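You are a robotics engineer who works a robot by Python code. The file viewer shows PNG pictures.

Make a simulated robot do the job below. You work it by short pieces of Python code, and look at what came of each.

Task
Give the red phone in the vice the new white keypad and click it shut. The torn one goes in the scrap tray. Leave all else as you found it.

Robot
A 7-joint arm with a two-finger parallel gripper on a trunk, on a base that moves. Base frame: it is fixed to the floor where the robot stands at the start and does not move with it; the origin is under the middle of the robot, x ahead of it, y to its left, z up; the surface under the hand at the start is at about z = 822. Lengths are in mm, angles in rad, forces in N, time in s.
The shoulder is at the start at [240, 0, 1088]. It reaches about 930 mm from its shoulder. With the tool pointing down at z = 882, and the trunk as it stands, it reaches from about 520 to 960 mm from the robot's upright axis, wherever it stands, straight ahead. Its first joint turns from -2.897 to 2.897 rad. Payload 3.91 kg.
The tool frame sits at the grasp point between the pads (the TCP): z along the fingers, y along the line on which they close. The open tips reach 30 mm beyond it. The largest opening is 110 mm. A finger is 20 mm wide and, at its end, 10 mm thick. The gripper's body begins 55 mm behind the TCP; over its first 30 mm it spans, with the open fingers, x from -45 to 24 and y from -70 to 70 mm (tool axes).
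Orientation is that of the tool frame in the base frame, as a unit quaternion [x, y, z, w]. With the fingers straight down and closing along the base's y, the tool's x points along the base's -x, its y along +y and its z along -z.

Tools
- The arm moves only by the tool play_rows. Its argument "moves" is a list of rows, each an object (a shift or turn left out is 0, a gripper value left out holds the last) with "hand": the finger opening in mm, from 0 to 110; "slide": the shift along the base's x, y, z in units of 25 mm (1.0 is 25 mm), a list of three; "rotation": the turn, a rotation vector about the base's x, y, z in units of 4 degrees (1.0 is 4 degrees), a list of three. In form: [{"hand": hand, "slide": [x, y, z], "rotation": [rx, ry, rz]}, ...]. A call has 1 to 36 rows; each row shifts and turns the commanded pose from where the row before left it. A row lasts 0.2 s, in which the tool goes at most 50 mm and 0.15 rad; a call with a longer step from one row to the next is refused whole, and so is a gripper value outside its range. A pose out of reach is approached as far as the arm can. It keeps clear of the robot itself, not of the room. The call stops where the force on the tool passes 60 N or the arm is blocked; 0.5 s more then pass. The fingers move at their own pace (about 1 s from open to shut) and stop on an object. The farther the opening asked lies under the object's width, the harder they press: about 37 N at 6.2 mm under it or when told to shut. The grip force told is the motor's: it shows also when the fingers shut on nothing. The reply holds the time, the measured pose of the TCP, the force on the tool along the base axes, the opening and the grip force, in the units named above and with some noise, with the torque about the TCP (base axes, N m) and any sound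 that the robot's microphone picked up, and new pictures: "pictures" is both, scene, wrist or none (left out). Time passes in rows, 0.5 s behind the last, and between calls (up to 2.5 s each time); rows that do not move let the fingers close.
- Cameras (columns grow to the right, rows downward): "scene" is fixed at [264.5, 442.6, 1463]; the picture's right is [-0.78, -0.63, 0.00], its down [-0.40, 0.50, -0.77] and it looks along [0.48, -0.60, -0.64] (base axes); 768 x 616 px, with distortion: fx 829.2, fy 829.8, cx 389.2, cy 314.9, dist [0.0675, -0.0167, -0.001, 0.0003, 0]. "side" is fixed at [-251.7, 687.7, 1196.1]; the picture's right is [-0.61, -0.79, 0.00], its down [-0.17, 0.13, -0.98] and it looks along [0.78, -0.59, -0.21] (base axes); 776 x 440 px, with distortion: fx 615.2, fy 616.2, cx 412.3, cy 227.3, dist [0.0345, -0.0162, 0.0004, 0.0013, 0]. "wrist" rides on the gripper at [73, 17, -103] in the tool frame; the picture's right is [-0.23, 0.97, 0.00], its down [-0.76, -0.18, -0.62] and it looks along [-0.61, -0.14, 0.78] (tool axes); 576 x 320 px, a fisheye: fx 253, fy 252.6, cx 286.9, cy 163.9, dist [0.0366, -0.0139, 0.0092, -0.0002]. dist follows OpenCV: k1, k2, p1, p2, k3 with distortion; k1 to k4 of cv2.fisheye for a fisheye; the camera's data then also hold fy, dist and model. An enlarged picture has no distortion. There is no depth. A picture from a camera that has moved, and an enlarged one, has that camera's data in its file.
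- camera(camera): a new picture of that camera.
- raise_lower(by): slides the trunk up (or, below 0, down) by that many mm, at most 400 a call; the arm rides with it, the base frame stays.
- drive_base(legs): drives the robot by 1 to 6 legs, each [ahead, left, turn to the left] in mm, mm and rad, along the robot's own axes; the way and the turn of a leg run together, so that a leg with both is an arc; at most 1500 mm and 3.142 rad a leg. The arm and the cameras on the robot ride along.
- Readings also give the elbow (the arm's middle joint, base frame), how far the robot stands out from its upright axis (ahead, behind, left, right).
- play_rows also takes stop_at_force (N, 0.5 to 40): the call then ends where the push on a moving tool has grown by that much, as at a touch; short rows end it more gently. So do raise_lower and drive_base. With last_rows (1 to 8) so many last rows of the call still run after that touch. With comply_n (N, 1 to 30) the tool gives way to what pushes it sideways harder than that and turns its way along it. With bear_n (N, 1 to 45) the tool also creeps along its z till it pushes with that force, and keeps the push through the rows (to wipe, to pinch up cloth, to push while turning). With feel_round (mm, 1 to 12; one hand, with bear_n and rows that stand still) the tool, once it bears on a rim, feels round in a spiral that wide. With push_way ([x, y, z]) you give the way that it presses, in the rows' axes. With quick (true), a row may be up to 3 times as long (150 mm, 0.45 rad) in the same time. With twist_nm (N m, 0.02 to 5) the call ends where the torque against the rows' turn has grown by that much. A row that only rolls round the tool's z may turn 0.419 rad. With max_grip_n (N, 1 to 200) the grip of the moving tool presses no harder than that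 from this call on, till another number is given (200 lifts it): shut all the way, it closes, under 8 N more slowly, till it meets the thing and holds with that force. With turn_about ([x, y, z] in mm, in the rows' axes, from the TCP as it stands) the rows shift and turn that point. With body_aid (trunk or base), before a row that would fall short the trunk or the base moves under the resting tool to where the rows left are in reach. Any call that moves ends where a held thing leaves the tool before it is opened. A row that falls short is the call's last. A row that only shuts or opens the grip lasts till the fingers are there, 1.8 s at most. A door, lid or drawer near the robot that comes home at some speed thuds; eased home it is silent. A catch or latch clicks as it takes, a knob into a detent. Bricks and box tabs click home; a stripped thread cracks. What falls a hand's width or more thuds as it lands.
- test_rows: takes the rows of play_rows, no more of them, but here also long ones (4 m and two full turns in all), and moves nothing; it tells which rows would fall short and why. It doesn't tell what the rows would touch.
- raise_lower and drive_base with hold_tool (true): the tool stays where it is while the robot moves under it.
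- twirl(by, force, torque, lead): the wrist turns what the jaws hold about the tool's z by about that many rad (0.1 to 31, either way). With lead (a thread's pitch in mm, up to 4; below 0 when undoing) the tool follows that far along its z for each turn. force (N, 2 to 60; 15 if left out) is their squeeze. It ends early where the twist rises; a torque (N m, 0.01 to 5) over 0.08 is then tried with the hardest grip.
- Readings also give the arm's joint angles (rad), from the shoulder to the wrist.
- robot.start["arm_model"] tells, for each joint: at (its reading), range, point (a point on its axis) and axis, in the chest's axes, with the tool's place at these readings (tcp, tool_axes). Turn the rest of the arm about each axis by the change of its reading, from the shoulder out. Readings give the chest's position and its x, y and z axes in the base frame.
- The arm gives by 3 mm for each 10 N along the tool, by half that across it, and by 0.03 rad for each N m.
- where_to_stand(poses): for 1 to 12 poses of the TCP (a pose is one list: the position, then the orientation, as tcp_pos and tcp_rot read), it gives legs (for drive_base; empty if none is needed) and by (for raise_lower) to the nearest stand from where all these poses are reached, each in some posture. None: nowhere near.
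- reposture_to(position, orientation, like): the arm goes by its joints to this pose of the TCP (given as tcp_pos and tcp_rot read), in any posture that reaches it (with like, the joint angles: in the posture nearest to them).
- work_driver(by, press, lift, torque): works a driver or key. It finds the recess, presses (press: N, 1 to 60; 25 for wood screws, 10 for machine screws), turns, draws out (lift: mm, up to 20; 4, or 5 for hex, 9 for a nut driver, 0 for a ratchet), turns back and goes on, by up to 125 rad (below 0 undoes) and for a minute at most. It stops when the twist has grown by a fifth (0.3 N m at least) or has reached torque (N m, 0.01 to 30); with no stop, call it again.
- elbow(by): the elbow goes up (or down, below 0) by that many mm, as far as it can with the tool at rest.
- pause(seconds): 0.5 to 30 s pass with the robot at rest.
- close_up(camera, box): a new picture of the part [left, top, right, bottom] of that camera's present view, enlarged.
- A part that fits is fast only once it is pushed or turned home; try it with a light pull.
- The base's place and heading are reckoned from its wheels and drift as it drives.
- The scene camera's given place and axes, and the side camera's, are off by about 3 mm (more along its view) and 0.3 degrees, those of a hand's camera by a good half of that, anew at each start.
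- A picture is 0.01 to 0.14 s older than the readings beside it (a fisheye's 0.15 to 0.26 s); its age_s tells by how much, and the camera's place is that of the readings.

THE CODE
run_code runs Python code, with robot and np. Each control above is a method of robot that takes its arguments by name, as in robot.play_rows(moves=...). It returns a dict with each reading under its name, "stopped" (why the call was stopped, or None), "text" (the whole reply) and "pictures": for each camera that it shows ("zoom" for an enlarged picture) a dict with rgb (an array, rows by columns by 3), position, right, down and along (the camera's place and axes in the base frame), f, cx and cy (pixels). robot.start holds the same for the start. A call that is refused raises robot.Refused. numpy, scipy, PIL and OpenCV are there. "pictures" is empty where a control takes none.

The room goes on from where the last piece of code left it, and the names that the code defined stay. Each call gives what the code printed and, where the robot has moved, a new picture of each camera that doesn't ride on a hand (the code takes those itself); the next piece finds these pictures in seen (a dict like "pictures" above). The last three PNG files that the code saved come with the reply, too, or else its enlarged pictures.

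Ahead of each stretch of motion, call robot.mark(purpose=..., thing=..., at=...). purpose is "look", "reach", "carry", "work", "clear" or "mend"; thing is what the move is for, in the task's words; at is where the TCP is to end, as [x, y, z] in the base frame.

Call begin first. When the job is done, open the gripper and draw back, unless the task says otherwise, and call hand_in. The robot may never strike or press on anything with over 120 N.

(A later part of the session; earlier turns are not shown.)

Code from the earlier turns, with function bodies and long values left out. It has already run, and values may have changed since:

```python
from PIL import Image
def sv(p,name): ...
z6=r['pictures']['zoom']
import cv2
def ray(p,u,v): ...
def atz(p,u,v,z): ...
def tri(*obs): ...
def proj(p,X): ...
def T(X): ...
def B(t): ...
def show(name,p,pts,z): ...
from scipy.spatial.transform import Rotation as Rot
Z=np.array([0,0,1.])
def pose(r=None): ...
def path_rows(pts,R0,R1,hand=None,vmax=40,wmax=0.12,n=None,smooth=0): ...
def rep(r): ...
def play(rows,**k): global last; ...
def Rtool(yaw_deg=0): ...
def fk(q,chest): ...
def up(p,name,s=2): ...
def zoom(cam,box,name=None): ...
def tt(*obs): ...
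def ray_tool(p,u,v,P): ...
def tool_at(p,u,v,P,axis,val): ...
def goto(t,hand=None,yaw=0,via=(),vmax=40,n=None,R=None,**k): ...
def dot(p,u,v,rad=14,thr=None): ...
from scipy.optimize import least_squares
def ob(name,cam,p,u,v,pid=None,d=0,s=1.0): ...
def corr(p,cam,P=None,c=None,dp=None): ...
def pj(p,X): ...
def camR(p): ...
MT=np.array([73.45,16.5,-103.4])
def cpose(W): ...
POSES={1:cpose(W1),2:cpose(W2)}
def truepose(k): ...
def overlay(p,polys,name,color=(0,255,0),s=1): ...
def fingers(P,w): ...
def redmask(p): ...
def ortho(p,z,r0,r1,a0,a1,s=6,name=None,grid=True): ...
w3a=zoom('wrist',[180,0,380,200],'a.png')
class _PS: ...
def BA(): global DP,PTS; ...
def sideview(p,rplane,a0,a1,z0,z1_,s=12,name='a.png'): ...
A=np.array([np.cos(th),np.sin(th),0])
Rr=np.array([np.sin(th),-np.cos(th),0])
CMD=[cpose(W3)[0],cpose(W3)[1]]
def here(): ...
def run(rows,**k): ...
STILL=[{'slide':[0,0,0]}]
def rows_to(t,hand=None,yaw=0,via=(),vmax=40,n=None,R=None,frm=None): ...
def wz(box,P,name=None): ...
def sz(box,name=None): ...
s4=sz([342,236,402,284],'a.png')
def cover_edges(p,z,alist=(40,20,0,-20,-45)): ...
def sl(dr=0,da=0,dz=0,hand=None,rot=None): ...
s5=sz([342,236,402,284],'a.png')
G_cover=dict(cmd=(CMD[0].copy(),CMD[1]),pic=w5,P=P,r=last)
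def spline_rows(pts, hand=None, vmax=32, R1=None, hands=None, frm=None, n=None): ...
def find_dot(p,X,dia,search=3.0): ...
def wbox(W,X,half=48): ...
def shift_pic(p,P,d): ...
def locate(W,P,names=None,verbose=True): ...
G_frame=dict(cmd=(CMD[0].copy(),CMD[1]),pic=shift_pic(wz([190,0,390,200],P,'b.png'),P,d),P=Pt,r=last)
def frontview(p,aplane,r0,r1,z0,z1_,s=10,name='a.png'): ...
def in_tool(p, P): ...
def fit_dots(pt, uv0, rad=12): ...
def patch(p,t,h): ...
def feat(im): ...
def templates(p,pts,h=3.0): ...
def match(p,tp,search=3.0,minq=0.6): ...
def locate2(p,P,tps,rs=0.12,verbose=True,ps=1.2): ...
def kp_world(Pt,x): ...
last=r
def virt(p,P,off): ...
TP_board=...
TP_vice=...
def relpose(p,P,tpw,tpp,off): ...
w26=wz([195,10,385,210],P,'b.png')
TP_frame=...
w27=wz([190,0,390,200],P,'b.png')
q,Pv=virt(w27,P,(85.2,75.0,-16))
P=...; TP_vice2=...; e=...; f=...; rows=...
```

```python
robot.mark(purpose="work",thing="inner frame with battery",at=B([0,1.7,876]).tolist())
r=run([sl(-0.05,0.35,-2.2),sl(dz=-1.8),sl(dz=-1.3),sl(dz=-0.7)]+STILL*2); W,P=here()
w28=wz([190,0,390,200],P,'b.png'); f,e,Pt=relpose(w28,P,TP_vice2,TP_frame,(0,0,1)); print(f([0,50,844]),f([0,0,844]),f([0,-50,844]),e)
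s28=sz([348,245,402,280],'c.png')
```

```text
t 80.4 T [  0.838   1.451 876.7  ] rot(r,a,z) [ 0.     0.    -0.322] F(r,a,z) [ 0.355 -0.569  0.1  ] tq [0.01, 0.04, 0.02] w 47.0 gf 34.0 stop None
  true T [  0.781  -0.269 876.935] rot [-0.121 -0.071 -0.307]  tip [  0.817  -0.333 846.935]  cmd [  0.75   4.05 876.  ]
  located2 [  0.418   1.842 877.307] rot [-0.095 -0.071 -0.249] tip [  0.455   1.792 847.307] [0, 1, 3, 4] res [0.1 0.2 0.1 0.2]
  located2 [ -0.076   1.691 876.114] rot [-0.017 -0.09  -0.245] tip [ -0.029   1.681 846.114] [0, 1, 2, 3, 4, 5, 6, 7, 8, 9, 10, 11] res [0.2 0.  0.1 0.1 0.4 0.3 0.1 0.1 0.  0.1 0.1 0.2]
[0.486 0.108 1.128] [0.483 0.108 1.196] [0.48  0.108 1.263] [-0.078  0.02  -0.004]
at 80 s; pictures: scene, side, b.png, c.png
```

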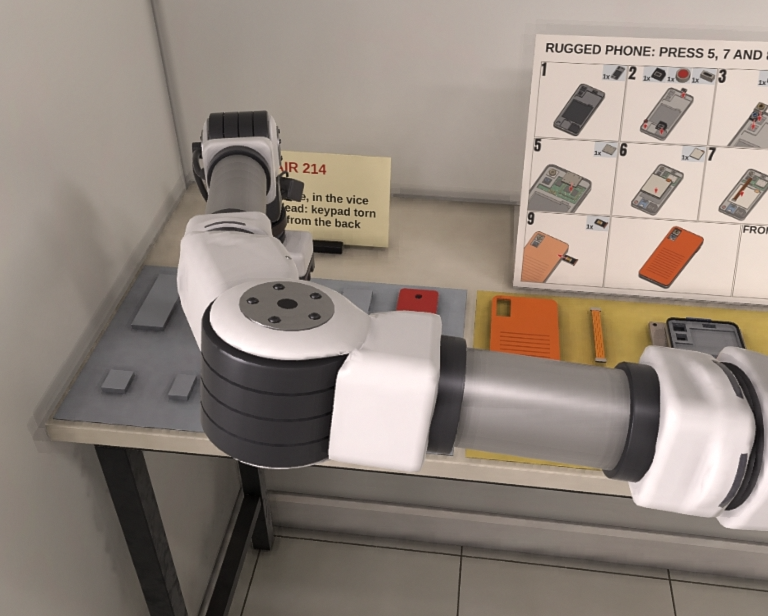

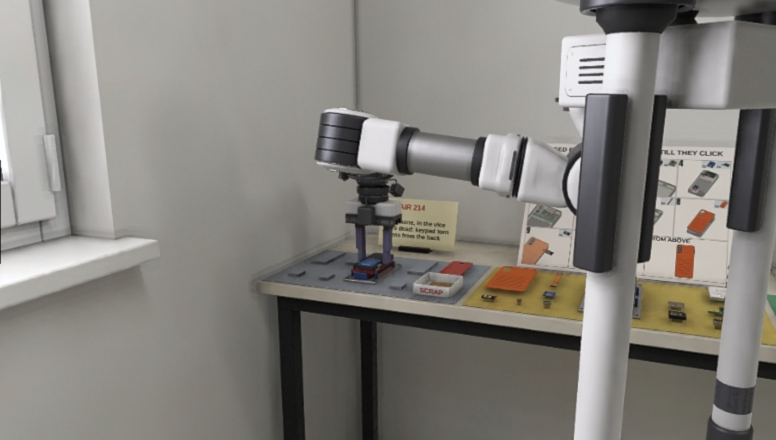

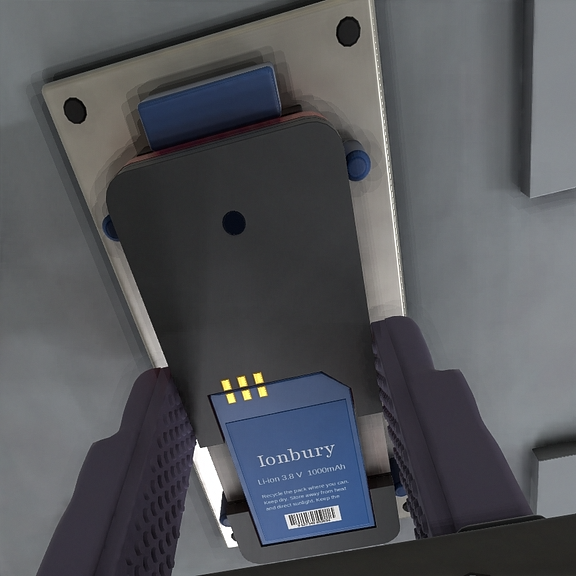

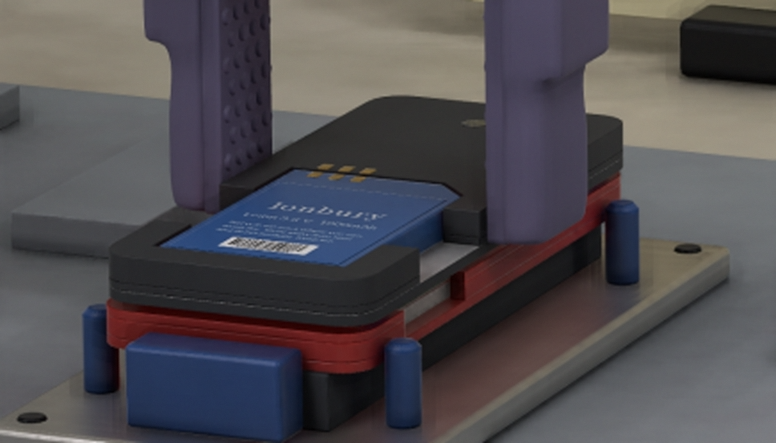

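```python
r=run([sl(-0.4,-0.05,-0.3),sl(dz=-0.6),sl(dz=-0.8)]+[sl(dz=-1.0)]*4+STILL*2); W,P=here()
w28=wz([190,0,390,200],P,'b.png'); f,e,Pt=relpose(w28,P,TP_vice2,TP_frame,(0,0,0)); print(f([0,50,844]),f([0,0,844]),f([0,-50,844]),e)
s28=sz([348,245,402,280],'c.png')
```

```text
t 82.3 T [  0.142   2.229 877.   ] rot(r,a,z) [ 0.056 -0.1   -0.322] F(r,a,z) [ 0.292 -1.821  9.7  ] tq [0.02, 0.04, 0.01] w 47.0 gf 34.5 stop None
  >> heard: snap
  true T [  0.93    0.68  877.513] rot [-0.017 -0.03  -0.153]  tip [  0.946   0.671 847.513]  cmd [  0.35   4.   870.3 ]
  located2 [ -0.039   1.687 876.092] rot [-0.004 -0.022 -0.212] tip [ -0.027   1.685 846.092] [0, 1, 2, 3, 4, 6] res [0.  0.1 0.2 0.  0.1 0.1]
  located2 [ -0.086   1.689 876.098] rot [-0.029 -0.114 -0.232] tip [ -0.026   1.674 846.098] [0, 1, 2, 3, 4, 5, 6, 7, 8, 9, 10, 11] res [0.2 0.  0.  0.1 0.  0.1 0.1 0.1 0.1 0.2 0.1 0.1]
[-0.021  0.012  0.015] [-0.004  0.012 -0.007] [ 0.013  0.012 -0.029] [0.025 0.093 0.02 ]
at 82 s; pictures: scene, side, b.png, c.png
```

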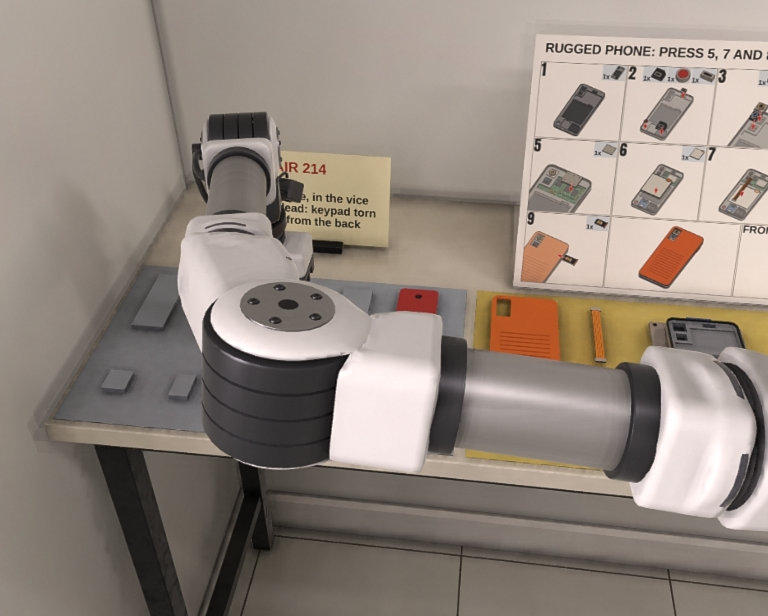

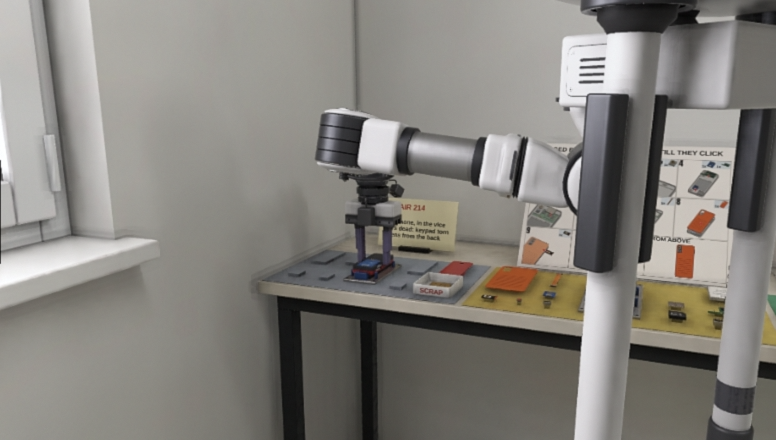

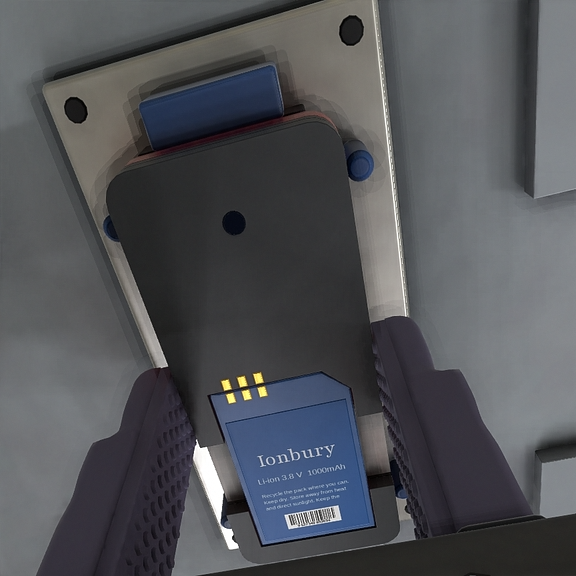

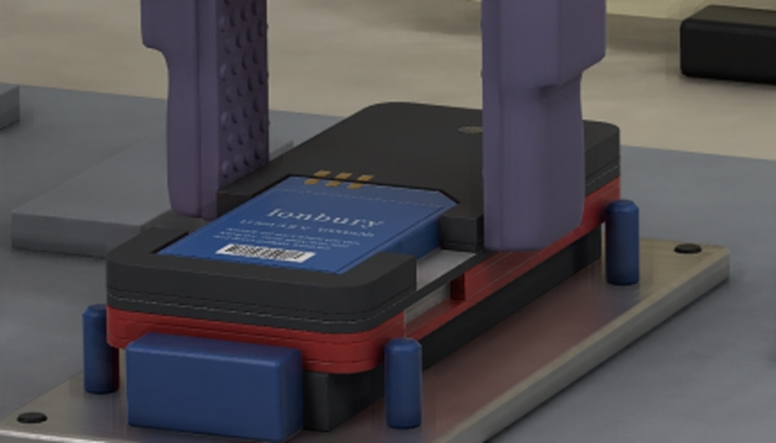

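```python
r=run([sl(dz=2.5),sl(dz=2.1),sl(dz=1.4)]+STILL*3); W,P=here()
w28=wz([190,0,390,200],P); f,e,Pt=relpose(w28,P,TP_vice2,TP_frame,(0,0,0)); print(f([0,50,844]),f([0,0,844]),f([0,-50,844]),e)
```

```text
t 83.6 T [  0.005   2.196 877.   ] rot(r,a,z) [ 0.056 -0.1   -0.322] F(r,a,z) [ 2.91 -0.61 -4.6 ] tq [-0.01, 0.03, 0.0] w 47.0 gf 34.2 stop None
  true T [  0.395   2.119 874.788] rot [ 0.038 -0.22  -0.192]  tip [  0.51    2.138 844.788]  cmd [  0.35   4.   876.3 ]
  located2 [ -0.157   1.672 876.139] rot [-0.003 -0.215 -0.232] tip [ -0.044   1.67  846.139] [0, 1, 2, 3, 4, 6] res [0.1 0.2 0.1 0.1 0.3 0.1]
  located2 [ -0.09    1.679 876.111] rot [-0.022 -0.112 -0.24 ] tip [ -0.032   1.667 846.111] [0, 1, 2, 3, 4, 5, 6, 7, 8, 9, 10, 11] res [0.1 0.1 0.  0.1 0.1 0.2 0.1 0.  0.  0.2 0.1 0.1]
[-0.015  0.003  0.044] [-0.009  0.003  0.028] [-0.002  0.003  0.011] [ 0.019 -0.103  0.007]
at 84 s; pictures: scene, side, 314_zoom.png
```

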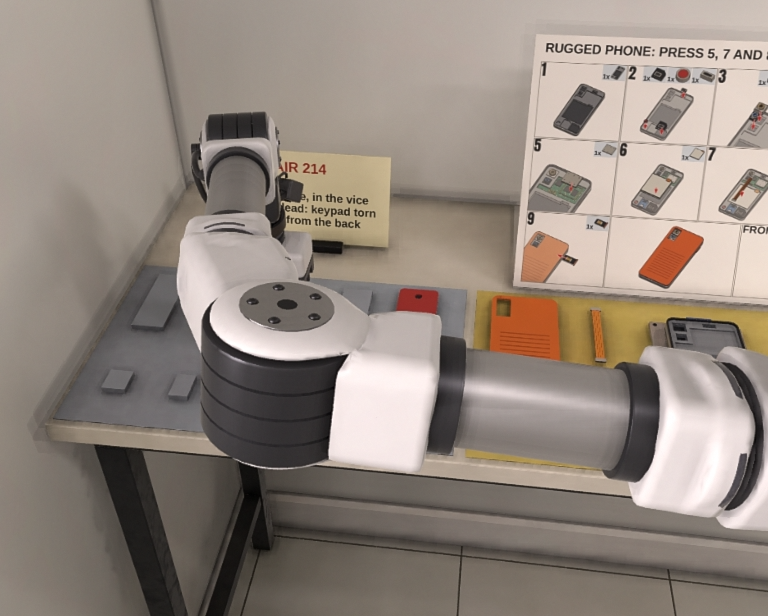

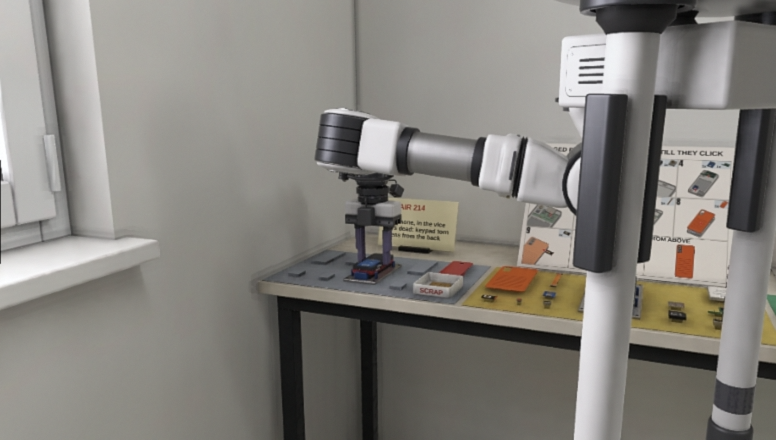

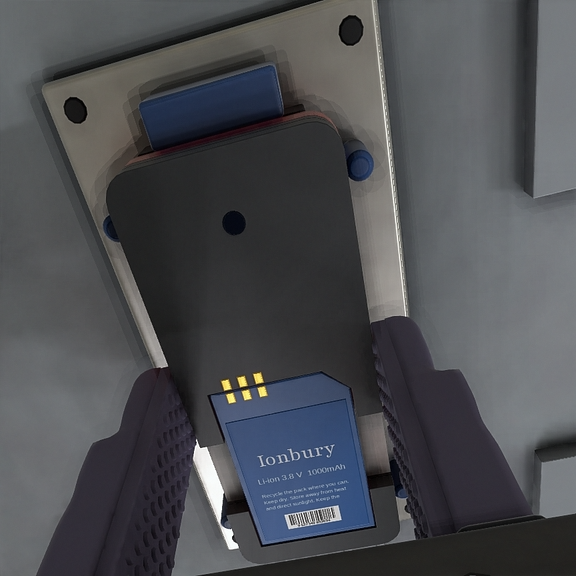

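```python
robot.mark(purpose="clear",thing="inner frame with battery",at=B([0,2,895]).tolist())
r=run([sl(dz=-1.2,hand=58)]+STILL)
rows=spline_rows([[0.35,4,908],[160.6,54.3,900],[160.6,54.3,872]],vmax=30)
rows+=path_rows([B([160.6,54.3,872]),B([160.6,54.3,856.5])],CMD[1],CMD[1],n=3)
robot.mark(purpose="reach",thing="back cover of the red phone",at=B([160.3,53,854]).tolist())
r=run(rows+STILL*2); W,P=here()
w3t=corr(w3a,'wrist',POSES[3],dp=DP[3])
tp=templates(w3t,[(0,42,854.4),(-21.5,53.5,854.4),(-21.5,-53.5,854.4),(21.5,-53.5,854.4),(26.5,45,843),(21.5,53.5,854.4)],4.0)
Pc,d=locate2(G_cover['pic'],G_cover['P'],tp); G_cover['tpic']=shift_pic(G_cover['pic'],G_cover['P'],d); G_cover['Pt']=Pc
ortho(G_cover['tpic'],828,-100,100,-90,65,4.5,'a.png')
w29=wz([190,0,390,200],P,'b.png'); s29=sz([420,245,480,285],'c.png')
TP_cover=templates(G_cover['tpic'],[(0,42,854.4),(-21.5,53,854.4),(-21.5,-53,854.4),(21.5,-53,854.4),(22,47,854.4)],5.0)
q,Pv=virt(w29,P,(160.2,75.2,-24.4)); Pb,d=locate2(q,Pv,TP_cover,rs=0.2)
```

```text
t 84.6 T [ -0.27   2.13 877.3 ] rot(r,a,z) [ 0.056 -0.1   -0.322] F(r,a,z) [-0.129 -0.976 -0.2  ] tq [0.0, 0.03, -0.01] w 58.2 gf 0.1 stop None
t 87.9 T [162.551  52.71  858.5  ] rot(r,a,z) [ 0.056 -0.1   -0.322] F(r,a,z) [ 0.223 -0.019 -0.3  ] tq [-0.03, 0.0, 0.0] w 58.2 gf 0.2 stop None
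  true T [163.133  53.249 857.638] rot [-0.035 -0.021 -0.129]  tip [163.144  53.231 827.638]  cmd [160.6  54.3 856.5]
  located2 [ -0.09  -21.608 878.141] rot [-0.209 -0.204 -0.175] tip [  0.016 -21.717 848.141] [0, 1, 2, 3, 4] res [0.3 0.3 0.9 1.1 0.3]
  located2 [  1.017 -21.926 882.008] rot [-0.046 -0.028 -0.109] tip [  1.031 -21.95  852.008] [0, 1, 4] res [1.1 0.3 0.5]
at 88 s; pictures: scene, side, a.png, b.png, c.png
```

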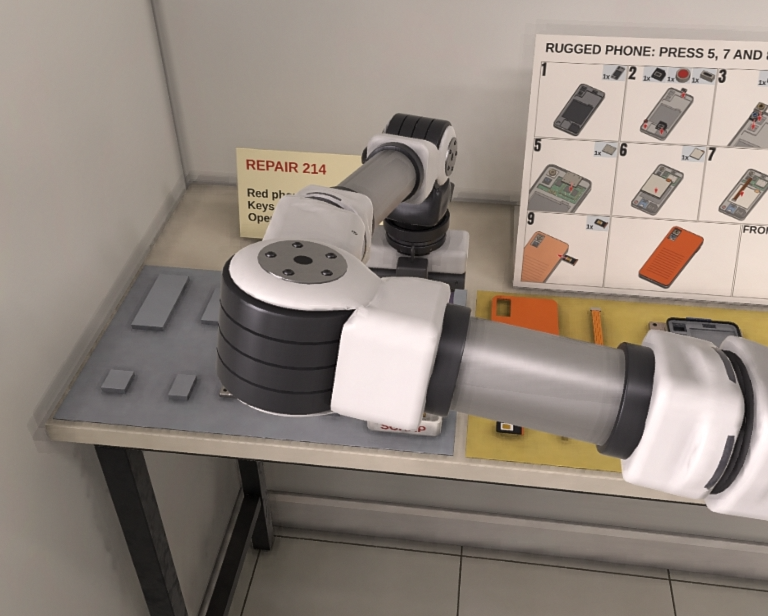

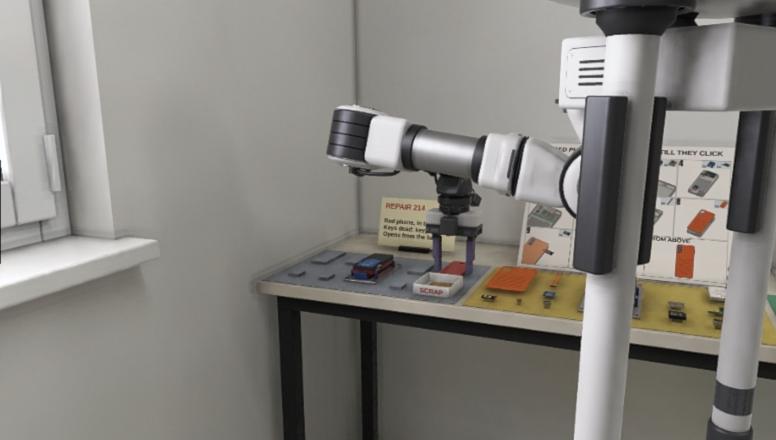

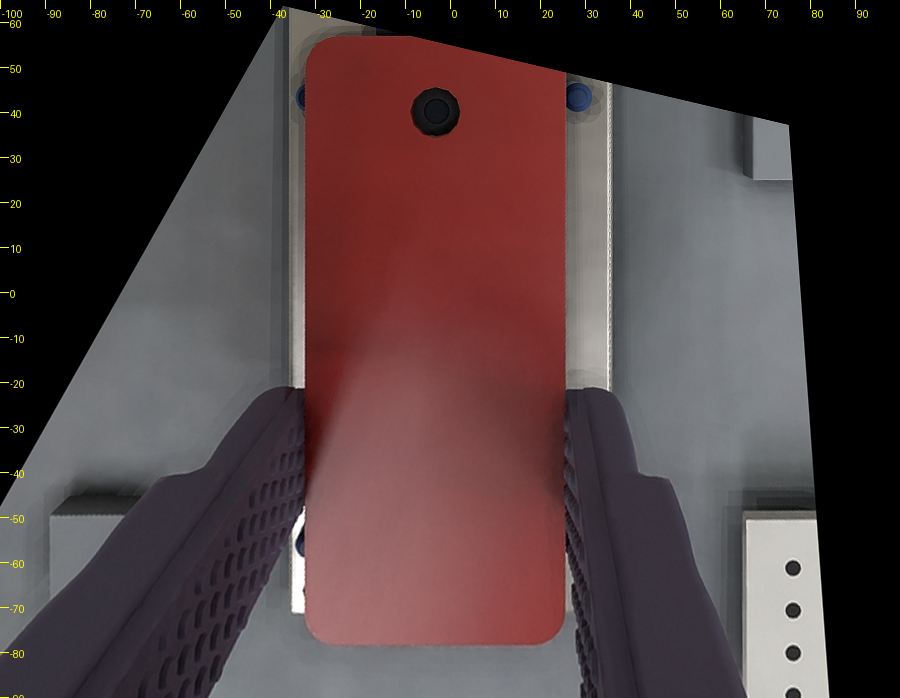

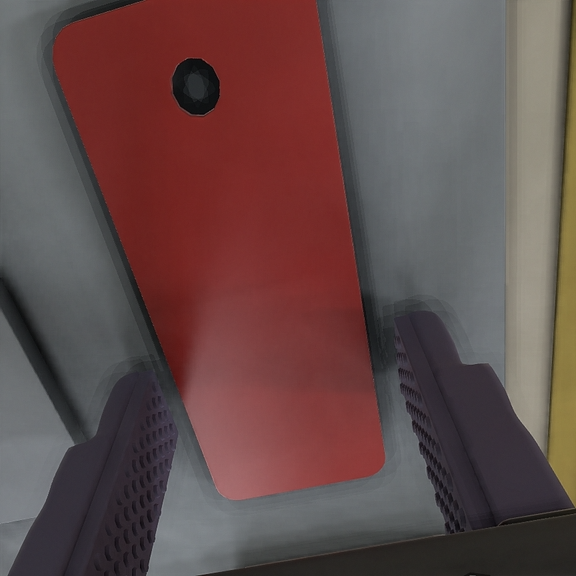

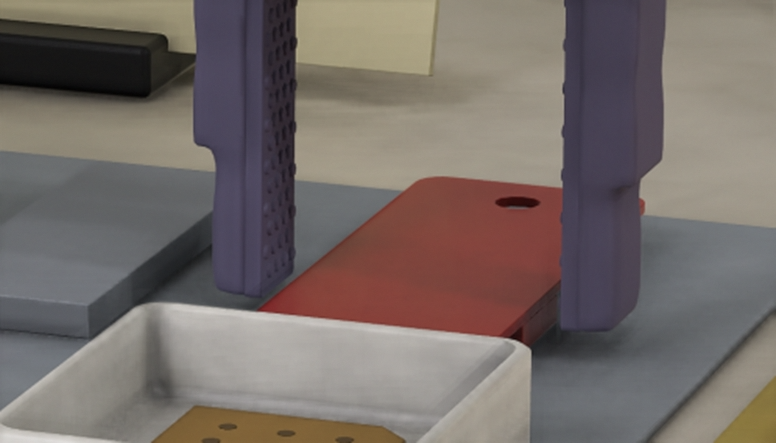

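```python
from scipy.ndimage import map_coordinates
def chroma(p):
    a=np.asarray(p['rgb']).astype(np.float32); return cv2.GaussianBlur((a[...,0]-0.5*(a[...,1]+a[...,2])),(0,0),0.6)
EDGE=[(np.array([-24,a,854.4]),np.array([-1,0,0])) for a in list(np.arange(0,48,4))+[-47]]+[(np.array([24,a,854.4]),np.array([1,0,0])) for a in list(np.arange(-4,44,4))+[-47]]+[(np.array([r_,-56,854.4]),np.array([0,-1,0])) for r_ in np.arange(-16,17,4)]+[(np.array([r_,56,854.4]),np.array([0,1,0])) for r_ in (-17,-15,-13)]
def cover_fit(p,P,rs=0.3,verbose=True):
    C=chroma(p); d=np.zeros(6)
    for it in range(3):
        q=shift_pic(p,P,d); obs=[]; w=4 if it==0 else 1.2
        for t,n in EDGE:
            ss=np.arange(-w,w,0.04); uv=np.array([pj(q,B(t+s_*n)) for s_ in ss])
            if uv.min()<1 or uv.max()>574: continue
            c=map_coordinates(C,[uv[:,1],uv[:,0]],order=1); hi,lo=np.median(c[:8]),np.median(c[-8:])
            if hi-lo<12: continue
            k=np.argmax(c<(hi+lo)/2); obs.append((t,n,uv[k]))
        def res(d):
            q=shift_pic(p,P,d); return np.r_[[(T(atz(q,uv[0],uv[1],854.4))-t)@n/0.08 for t,n,uv in obs],d/[3,3,3,rs,rs,1]]
        s=least_squares(res,d,loss='soft_l1'); d=s.x
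    Pt=(P[0]+d[:3],Rot.from_rotvec(np.radians(d[3:]))*P[1]); e=np.degrees((Pt[1]*Rtool().inv()).as_rotvec())
    if verbose: print('  cover fit',T(Pt[0]),'rot',np.array([e@Rr,e@A,e[2]]),'tip',T(Pt[0]+Pt[1].apply([0,0,30])),len(obs),np.abs(s.fun[:-6]).max().round(1))
    return Pt,d
Pref,_=cover_fit(G_cover['tpic'],G_cover['Pt'])
q,Pv=virt(w29,P,(161.5,75.2,-24.4)); Pb,d=cover_fit(q,Pv)
```

```text
cover fit [ -0.116 -21.743 878.037] rot [-0.012 -0.258 -0.139] tip [  0.019 -21.749 848.037] 38 1.0
  cover fit [  0.863 -22.025 881.704] rot [ 0.072 -0.19  -0.086] tip [  0.963 -21.987 851.705] 38 0.5
at 88 s; pictures: none, as the robot has not moved
```

```python
r=run([sl(-0.5,0.1,-2.2,hand=54),sl(-0.2,0.1,-1.1)]+STILL*2); W,P=here()
w29=wz([190,0,390,200],P); q,Pv=virt(w29,P,(161.5,75.2,-24.4)); Pb,d=cover_fit(q,Pv)
dz=float(np.clip(878.3-Pb[0][2],-1,0.5))
r=run([sl(dz=dz,hand=38)]+STILL*3); W,P=here()
w29=wz([190,0,390,200],P); q,Pv=virt(w29,P,(161.5,75.2,-24.4)); Pb,d=cover_fit(q,Pv)
TP_w5=templates(G_cover['tpic'],[(26.8,44.5,843),(67.6,25,828),(-88.7,-49,828)],3.0)+templates(G_cover['tpic'],[(-26.7,44.5,843)],2.2)
if 45<last['grip_width']<49:
    robot.mark(purpose="carry",thing="back cover of the red phone",at=B([0,-21.7,878]).tolist())
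    c=T(CMD[0])
    rows=spline_rows([[c[0],c[1],906],[0.5,-20.0,904],[0.5,-20.0,886.5]],vmax=28)
    r=run(rows+STILL*2); W,P=here()
    w30=wz([180,0,400,210],P,'b.png'); s30=sz([348,243,402,280],'c.png')
```

```text
t 88.8 T [160.356  52.765 853.6  ] rot(r,a,z) [ 0.056 -0.1   -0.322] F(r,a,z) [-0.701  0.195  0.8  ] tq [0.0, 0.0, -0.02] w 54.1 gf 0.0 stop None
  true T [160.949  52.464 852.441] rot [ 0.04  -0.026 -0.2  ]  tip [160.963  52.485 822.441]  cmd [159.9  54.5 853.2]
  cover fit [ -0.679 -22.161 877.684] rot [ 0.05  -0.147 -0.067] tip [ -0.603 -22.135 847.685] 38 0.6
t 90.2 T [160.356  52.765 853.6  ] rot(r,a,z) [ 0.056 -0.1   -0.322] F(r,a,z) [0.498 0.047 0.2  ] tq [0.02, -0.01, -0.02] w 47.1 gf 33.4 stop None
  true T [160.949  52.464 852.441] rot [ 0.04  -0.026 -0.2  ]  tip [160.963  52.485 822.441]  cmd [159.9  54.5 853.7]
  cover fit [ -0.451 -22.218 877.379] rot [ 0.116 -1.077  0.085] tip [  0.112 -22.157 847.384] 38 0.5
t 93.1 T [  0.479 -20.378 888.6  ] rot(r,a,z) [ 0.056 -0.1   -0.322] F(r,a,z) [ 0.74  0.25 -0.8 ] tq [0.0, 0.0, 0.02] w 47.1 gf 33.0 stop None
  true T [  0.859 -22.411 887.417] rot [ 0.036 -0.128 -0.15 ]  tip [  0.925 -22.392 857.417]  cmd [  0.5 -20.  886.5]
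at 93 s; pictures: scene, side, b.png, c.png
```

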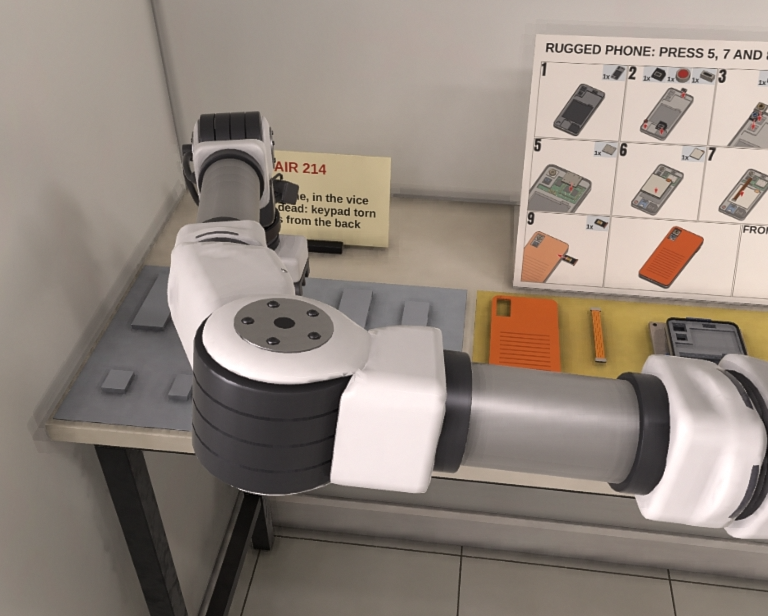

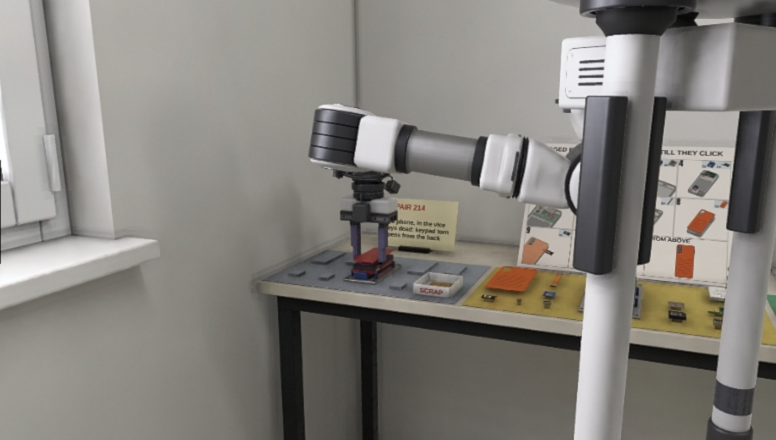

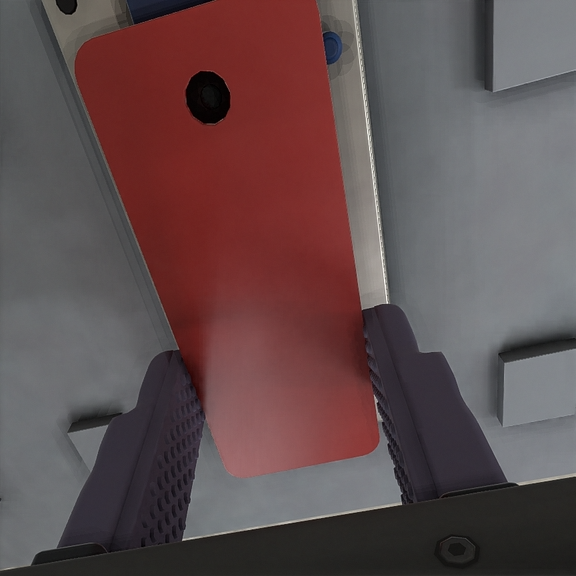

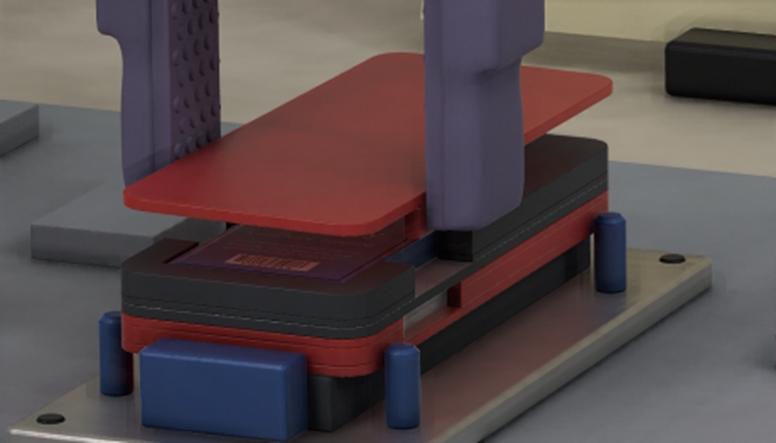

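```python
def cover_rel(p,P,off,rs=2.0):
    Pw,dw=locate2(p,P,TP_w5); q,Pv=virt(shift_pic(p,P,dw),Pw,off); Pb,db=cover_fit(q,Pv,rs=rs)
    # reference: cover seated, tool at G_cover['Pt'] (world) and Pref2 (cover frame)
    Rm=Pw[1]*Pb[1].inv(); R0=G_cover['Pt'][1]*Pref2[1].inv()
    f=lambda t:T(Pw[0]+Rm.apply(B(t)-Pb[0]))-T(G_cover['Pt'][0]+R0.apply(B(t)-Pref2[0]))
    e=np.degrees((Rm*R0.inv()).as_rotvec()); e=np.array([e@Rr,e@A,e[2]])
    print('far',f([0,50,854]),'tabs',f([0,-22,850]),'near',f([0,-50,854]),'rot',e); return f,e,Pw
Pref2,_=cover_fit(G_cover['tpic'],G_cover['Pt'],rs=0.15)
cover_fit(G_cover['tpic'],G_cover['Pt'],rs=2)
w30b=wz([190,0,390,200],P)
f,e,Pt=cover_rel(w30,P,(0,0,9)); f,e,Pt=cover_rel(w30b,P,(0,0,9))
frontview(s30,-56,-32,32,838,868,16,'a.png')
```

```text
cover fit [ -0.108 -21.711 878.024] rot [-0.059 -0.25  -0.126] tip [  0.023 -21.742 848.024] 38 1.0
  cover fit [ -0.145 -21.738 878.033] rot [-0.023 -0.304 -0.149] tip [  0.014 -21.75  848.033] 38 0.8
  located2 [  0.386 -21.395 888.45 ] rot [ 0.035 -0.097 -0.07 ] tip [  0.437 -21.377 858.45 ] [1, 2] res [0.1 0.1]
  cover fit [ -0.524 -22.231 877.423] rot [ 0.153 -1.252  0.089] tip [  0.132 -22.15  847.43 ] 38 0.6
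far [ 0.576  0.747 10.941] tabs [ 0.363  0.75  10.903] near [ 0.387  0.747 10.887] rot [ 0.033  1.109 -0.111]
  located2 [ -1.221 -22.754 889.397] rot [ 1.292 -0.932  0.271] tip [ -0.735 -22.077 859.409] [0, 1, 2] res [5.1 1.2 0.2]
  cover fit [ -0.538 -22.217 877.443] rot [ 0.158 -1.304  0.099] tip [  0.145 -22.133 847.45 ] 38 0.4
far [-1.126 -0.127 13.453] tabs [-0.858 -0.024 11.843] near [-0.722 -0.108 11.216] rot [1.282 0.327 0.234]
at 93 s; pictures: a.png
```

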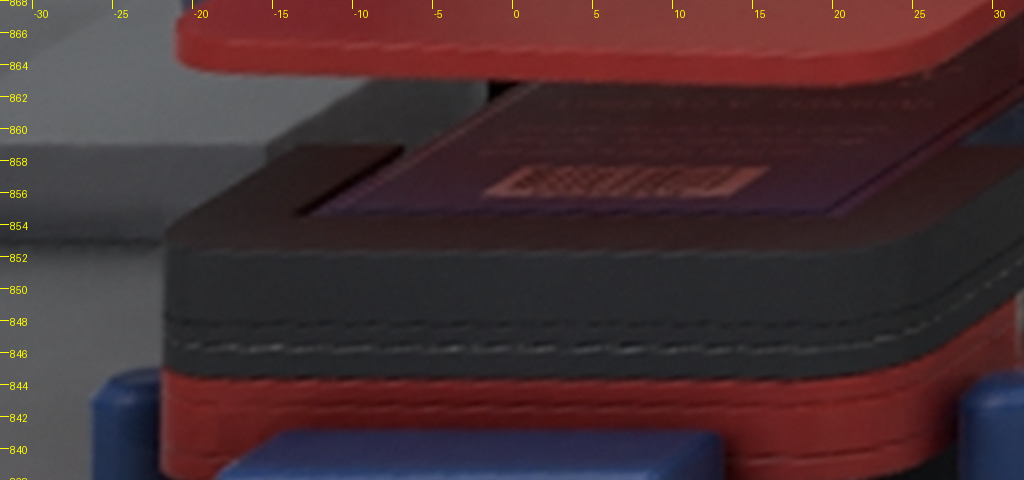

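```python
P28=(w28['position']-Rtool().apply(MT),Rtool())
Pw,dw=locate2(w28,P28,TP_vice2); w28t=shift_pic(w28,P28,dw)
TP_w5b=TP_w5[1:3]+templates(w28t,[(71.8,-56,828),(-12.5,59,841)],2.5)
robot.mark(purpose="work",thing="back cover of the red phone",at=B([-0.5,-22.2,877.4]).tolist())
r=run([sl(-0.4,-0.3,-2.2,rot=(0,-0.5,0)),sl(-0.35,-0.25,-1.4,rot=(0,-0.45,0)),sl(dz=-0.6)]+STILL*2); W,P=here()
w30=wz([180,0,400,210],P,'b.png'); s30=sz([348,243,402,280],'c.png')
TP_w5a=TP_w5; TP_w5=TP_w5b
f,e,Pt=cover_rel(w30,P,(0,0,6.5))
frontview(s30,-56,-32,32,838,868,16,'a.png')
```

```text
located2 [ -0.338   0.542 876.708] rot [-0.041  0.006 -0.04 ] tip [ -0.341   0.52  846.708] [0, 1, 2, 3, 4, 6] res [0.1 0.2 0.1 0.1 0.3 0.1]
t 94.2 T [ -0.015 -21.952 884.4  ] rot(r,a,z) [ 0.036 -0.768 -0.166] F(r,a,z) [ 0.558 -0.811 -0.3  ] tq [-0.01, -0.02, -0.04] w 47.1 gf 33.3 stop None
  true T [ -0.28  -21.459 883.042] rot [ 0.017 -0.852 -0.233]  tip [  0.167 -21.451 853.045]  cmd [ -0.25 -20.55 882.3 ]
  located2 [ -0.559 -21.313 884.02 ] rot [ 0.025 -0.862 -0.145] tip [ -0.107 -21.301 854.023] [0, 1, 2] res [2.  0.6 2.1]
  cover fit [ -0.526 -22.308 877.475] rot [ 0.299 -1.279  0.083] tip [  0.143 -22.151 847.483] 38 0.5
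far [0.024 0.841 6.268] tabs [-0.226  0.833  6.423] near [-0.288  0.842  6.483] rot [-0.122  0.372 -0.18 ]
at 94 s; pictures: scene, side, b.png, c.png, a.png
```

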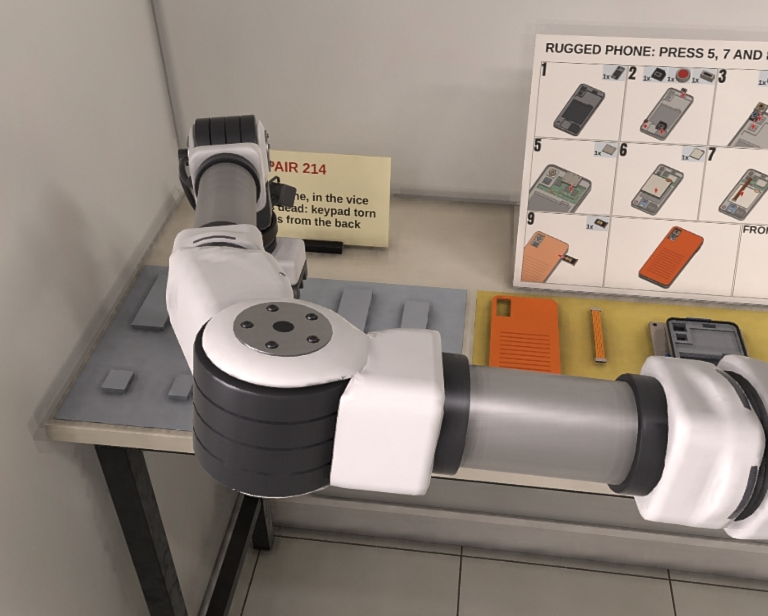

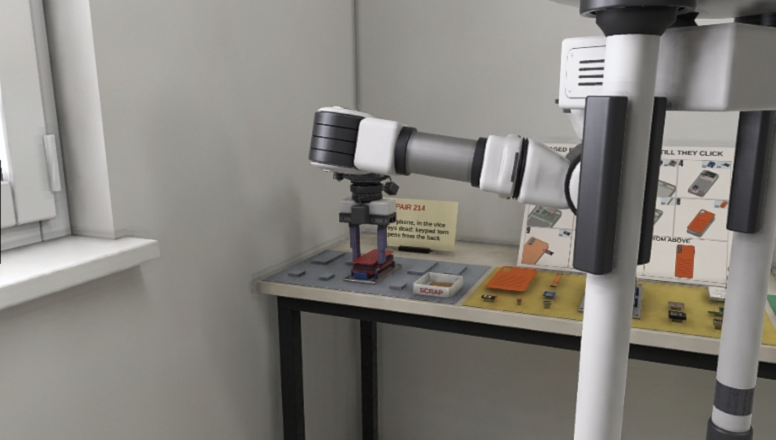

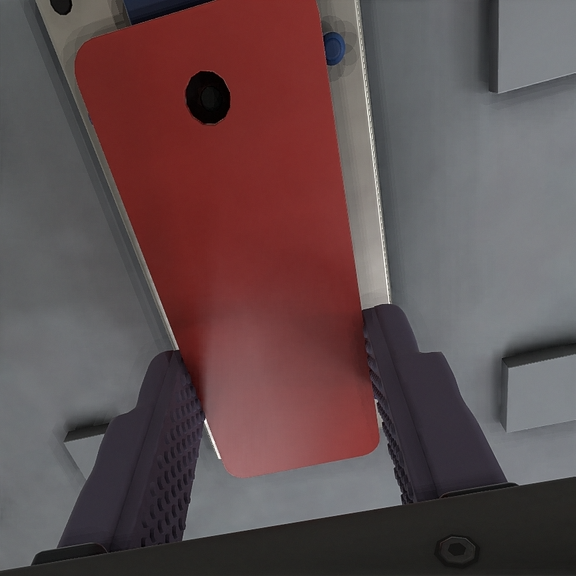

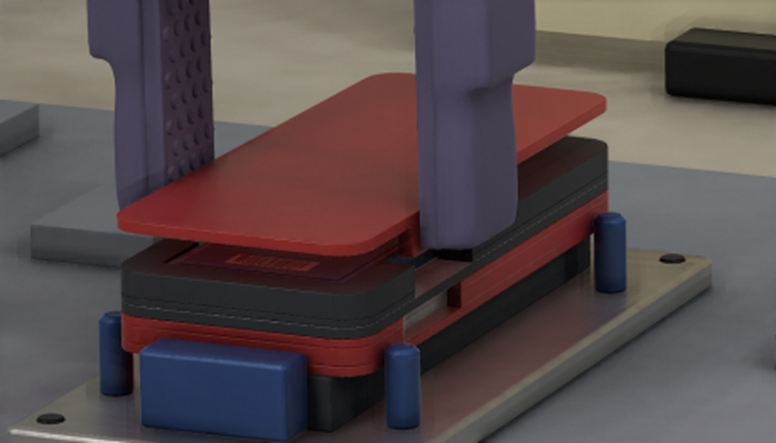

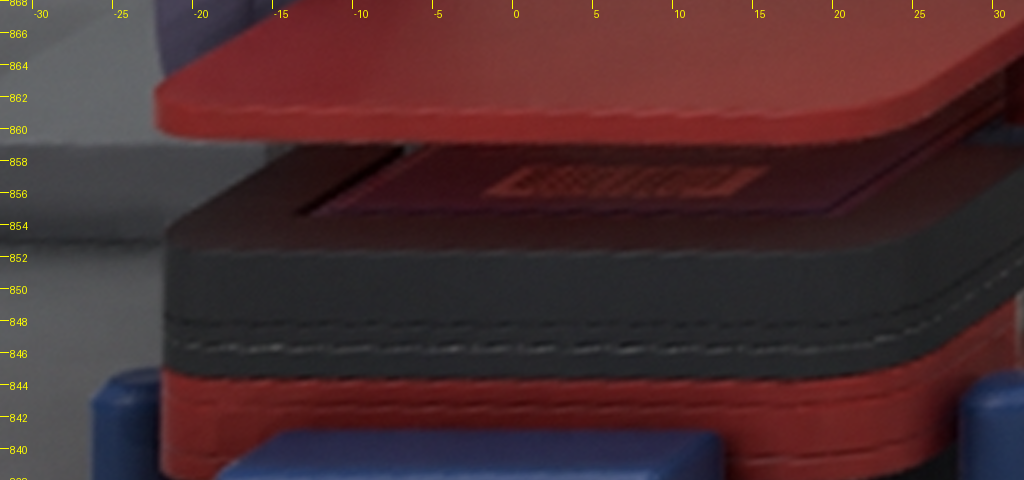

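```python
wh=wz([205,0,325,70],P); 
Pw,dw=locate2(w30,P,TP_w5[:2]); wht=shift_pic(wh,P,dw)
def bright(im,name,g=0.5): Image.fromarray((255*(im/255.)**g).astype(np.uint8)).save(name)
im,rr,aa=ortho(wht,852.4,-35,35,30,70,14); 
im2,rr,aa=ortho(G_cover['tpic'],852.4,-35,35,30,70,14)
bright(np.vstack([im,im2]),'a.png')
print('lens now',find_dot(wht,B([0,42,852.4]),4.6,1.5),'lens ref',find_dot(G_cover['tpic'],B([0,42,852.4]),4.6,1.5))
print('hole now',find_dot(wht,B([0,42,860.8]),9,2),'hole ref',find_dot(G_cover['tpic'],B([0,42,854.4]),9,2))
def lateral(p,zc):
    C=chroma(p); out=[]
    for t,sg in [((-22.7,-54,zc),-1),((22.7,54,zc),1)]:
        X=B(t); v=X-p['position']; n=np.cross(v,Z); n/=np.linalg.norm(n)
        ss=np.arange(-3,3,0.02); uv=np.array([pj(p,X+s_*sg*n) for s_ in ss]); c=map_coordinates(C,[uv[:,1],uv[:,0]],order=1)
        hi,lo=np.median(c[:40]),np.median(c[-40:]); out.append(sg*ss[np.argmax(c<(hi+lo)/2)])
    return np.array(out),n@Rr,n@A
print('ref',lateral(s5,853.6),lateral(s4,853.6),lateral(corr(z6,'side'),853.6))
s30z=sz([352,246,398,276],'b.png')
for zc in(859.6,860.1,860.6): print('now',lateral(s30z,zc))
```

```text
located2 [ -0.458 -21.239 884.037] rot [ 0.007 -0.819 -0.115] tip [ -0.029 -21.235 854.04 ] [0, 1] res [0.1 0.1]
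lens now None lens ref (array([198.915,  88.631]), (np.float64(0.06733110937475963), array([ 0.003, 42.067]), np.float64(4.83051581567936)))
hole now (array([261.495, 209.987]), (np.float64(0.9954837189674484), array([ 0.238, 42.967]), np.float64(8.787301817020849))) hole ref (array([198.005,  90.003]), (np.float64(0.05738429289958941), array([ 0.031, 42.048]), np.float64(8.953763544560513)))
ref (array([-0.26, -0.04]), np.float64(0.9201646232898861), np.float64(0.3915316922623019)) (array([-0.18, -0.04]), np.float64(0.9201646232898861), np.float64(0.3915316922623019)) (array([-0.14, -0.04]), np.float64(0.9201646232898861), np.float64(0.3915316922623019))
now (array([-0.46, -0.24]), np.float64(0.9201646232898861), np.float64(0.3915316922623019))
now (array([-0.58, -0.22]), np.float64(0.9201646232898861), np.float64(0.3915316922623019))
now (array([-0.6, -0.3]), np.float64(0.9201646232898861), np.float64(0.3915316922623019))
at 94 s; pictures: a.png, b.png
```

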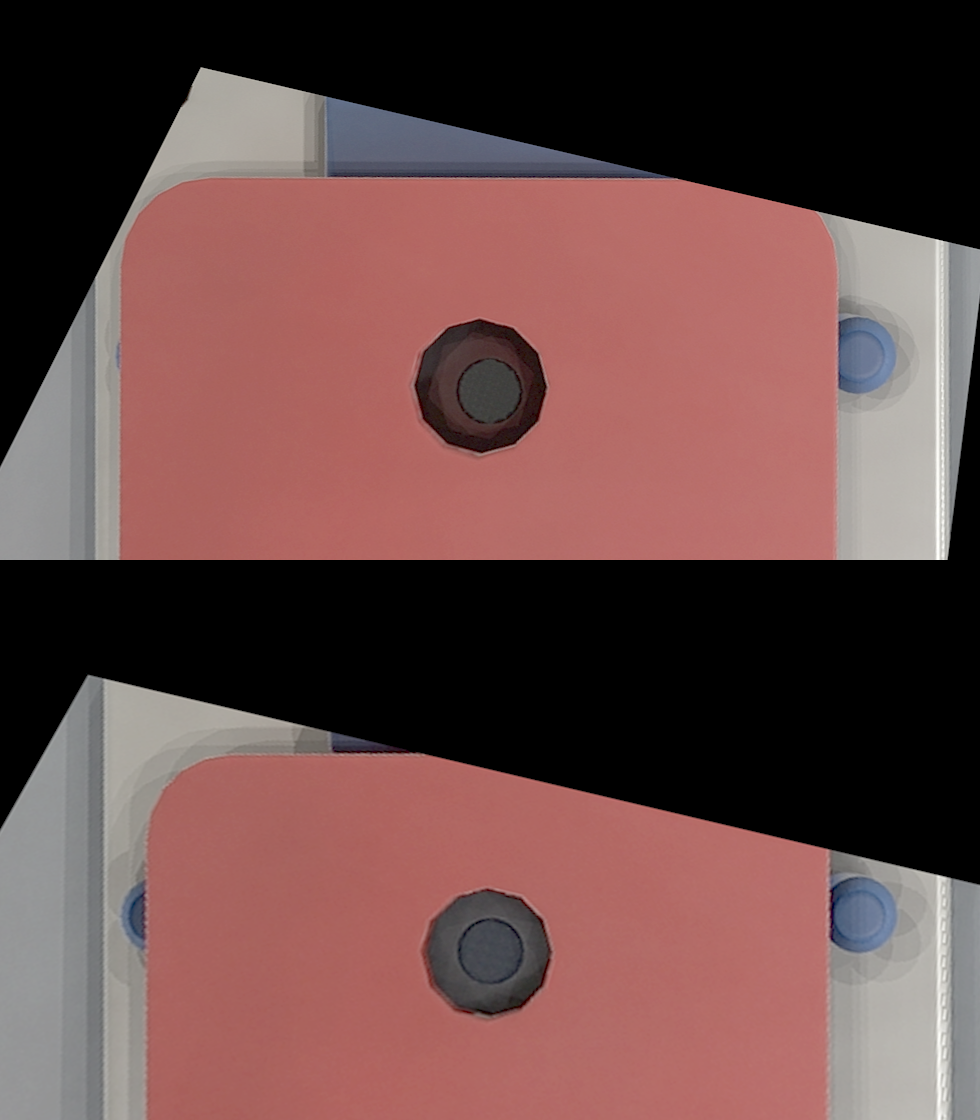

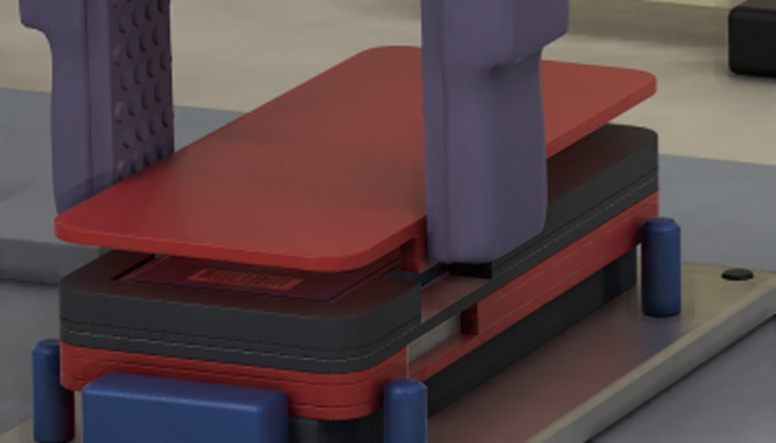

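```python
r=robot.pause(seconds=0.5); last=r; rep(r); W,P=here()
w30=wz([180,0,400,210],P); TP_w5=TP_w5b[:2]+TP_w5a[:1]
f,e,Pt=cover_rel(w30,P,(0,0,6.5))
s30z=sz([352,246,398,276],'b.png')
for zc in(859.6,860.1,860.6): print('now',lateral(s30z,zc))
sideview(s30z,24,-45,0,844,864,22,'a.png')
```

```text
t 94.7 T [ -0.015 -21.952 884.4  ] rot(r,a,z) [ 0.036 -0.768 -0.166] F(r,a,z) [-0.313 -0.512 -0.1  ] tq [-0.01, -0.01, -0.02] w 47.1 gf 33.4 stop None
  true T [ -0.223 -21.505 883.142] rot [ 0.02  -0.84  -0.238]  tip [  0.217 -21.495 853.145]  cmd [ -0.25 -20.55 882.3 ]
  located2 [ -1.102 -21.349 883.989] rot [ 0.034 -0.839 -0.096] tip [ -0.663 -21.332 853.993] [0, 1, 2] res [0.2 0.  0.2]
  cover fit [ -0.529 -22.268 877.426] rot [ 0.218 -1.304  0.09 ] tip [  0.154 -22.153 847.434] 38 0.5
far [-0.588  0.803  6.399] tabs [-0.79   0.801  6.441] near [-0.828  0.803  6.457] rot [-0.033  0.419 -0.139]
now (array([-0.4 , -0.16]), np.float64(0.9201646232898861), np.float64(0.3915316922623019))
now (array([-0.52, -0.12]), np.float64(0.9201646232898861), np.float64(0.3915316922623019))
now (array([-0.54, -0.22]), np.float64(0.9201646232898861), np.float64(0.3915316922623019))
at 95 s; pictures: scene, side, b.png, a.png
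```

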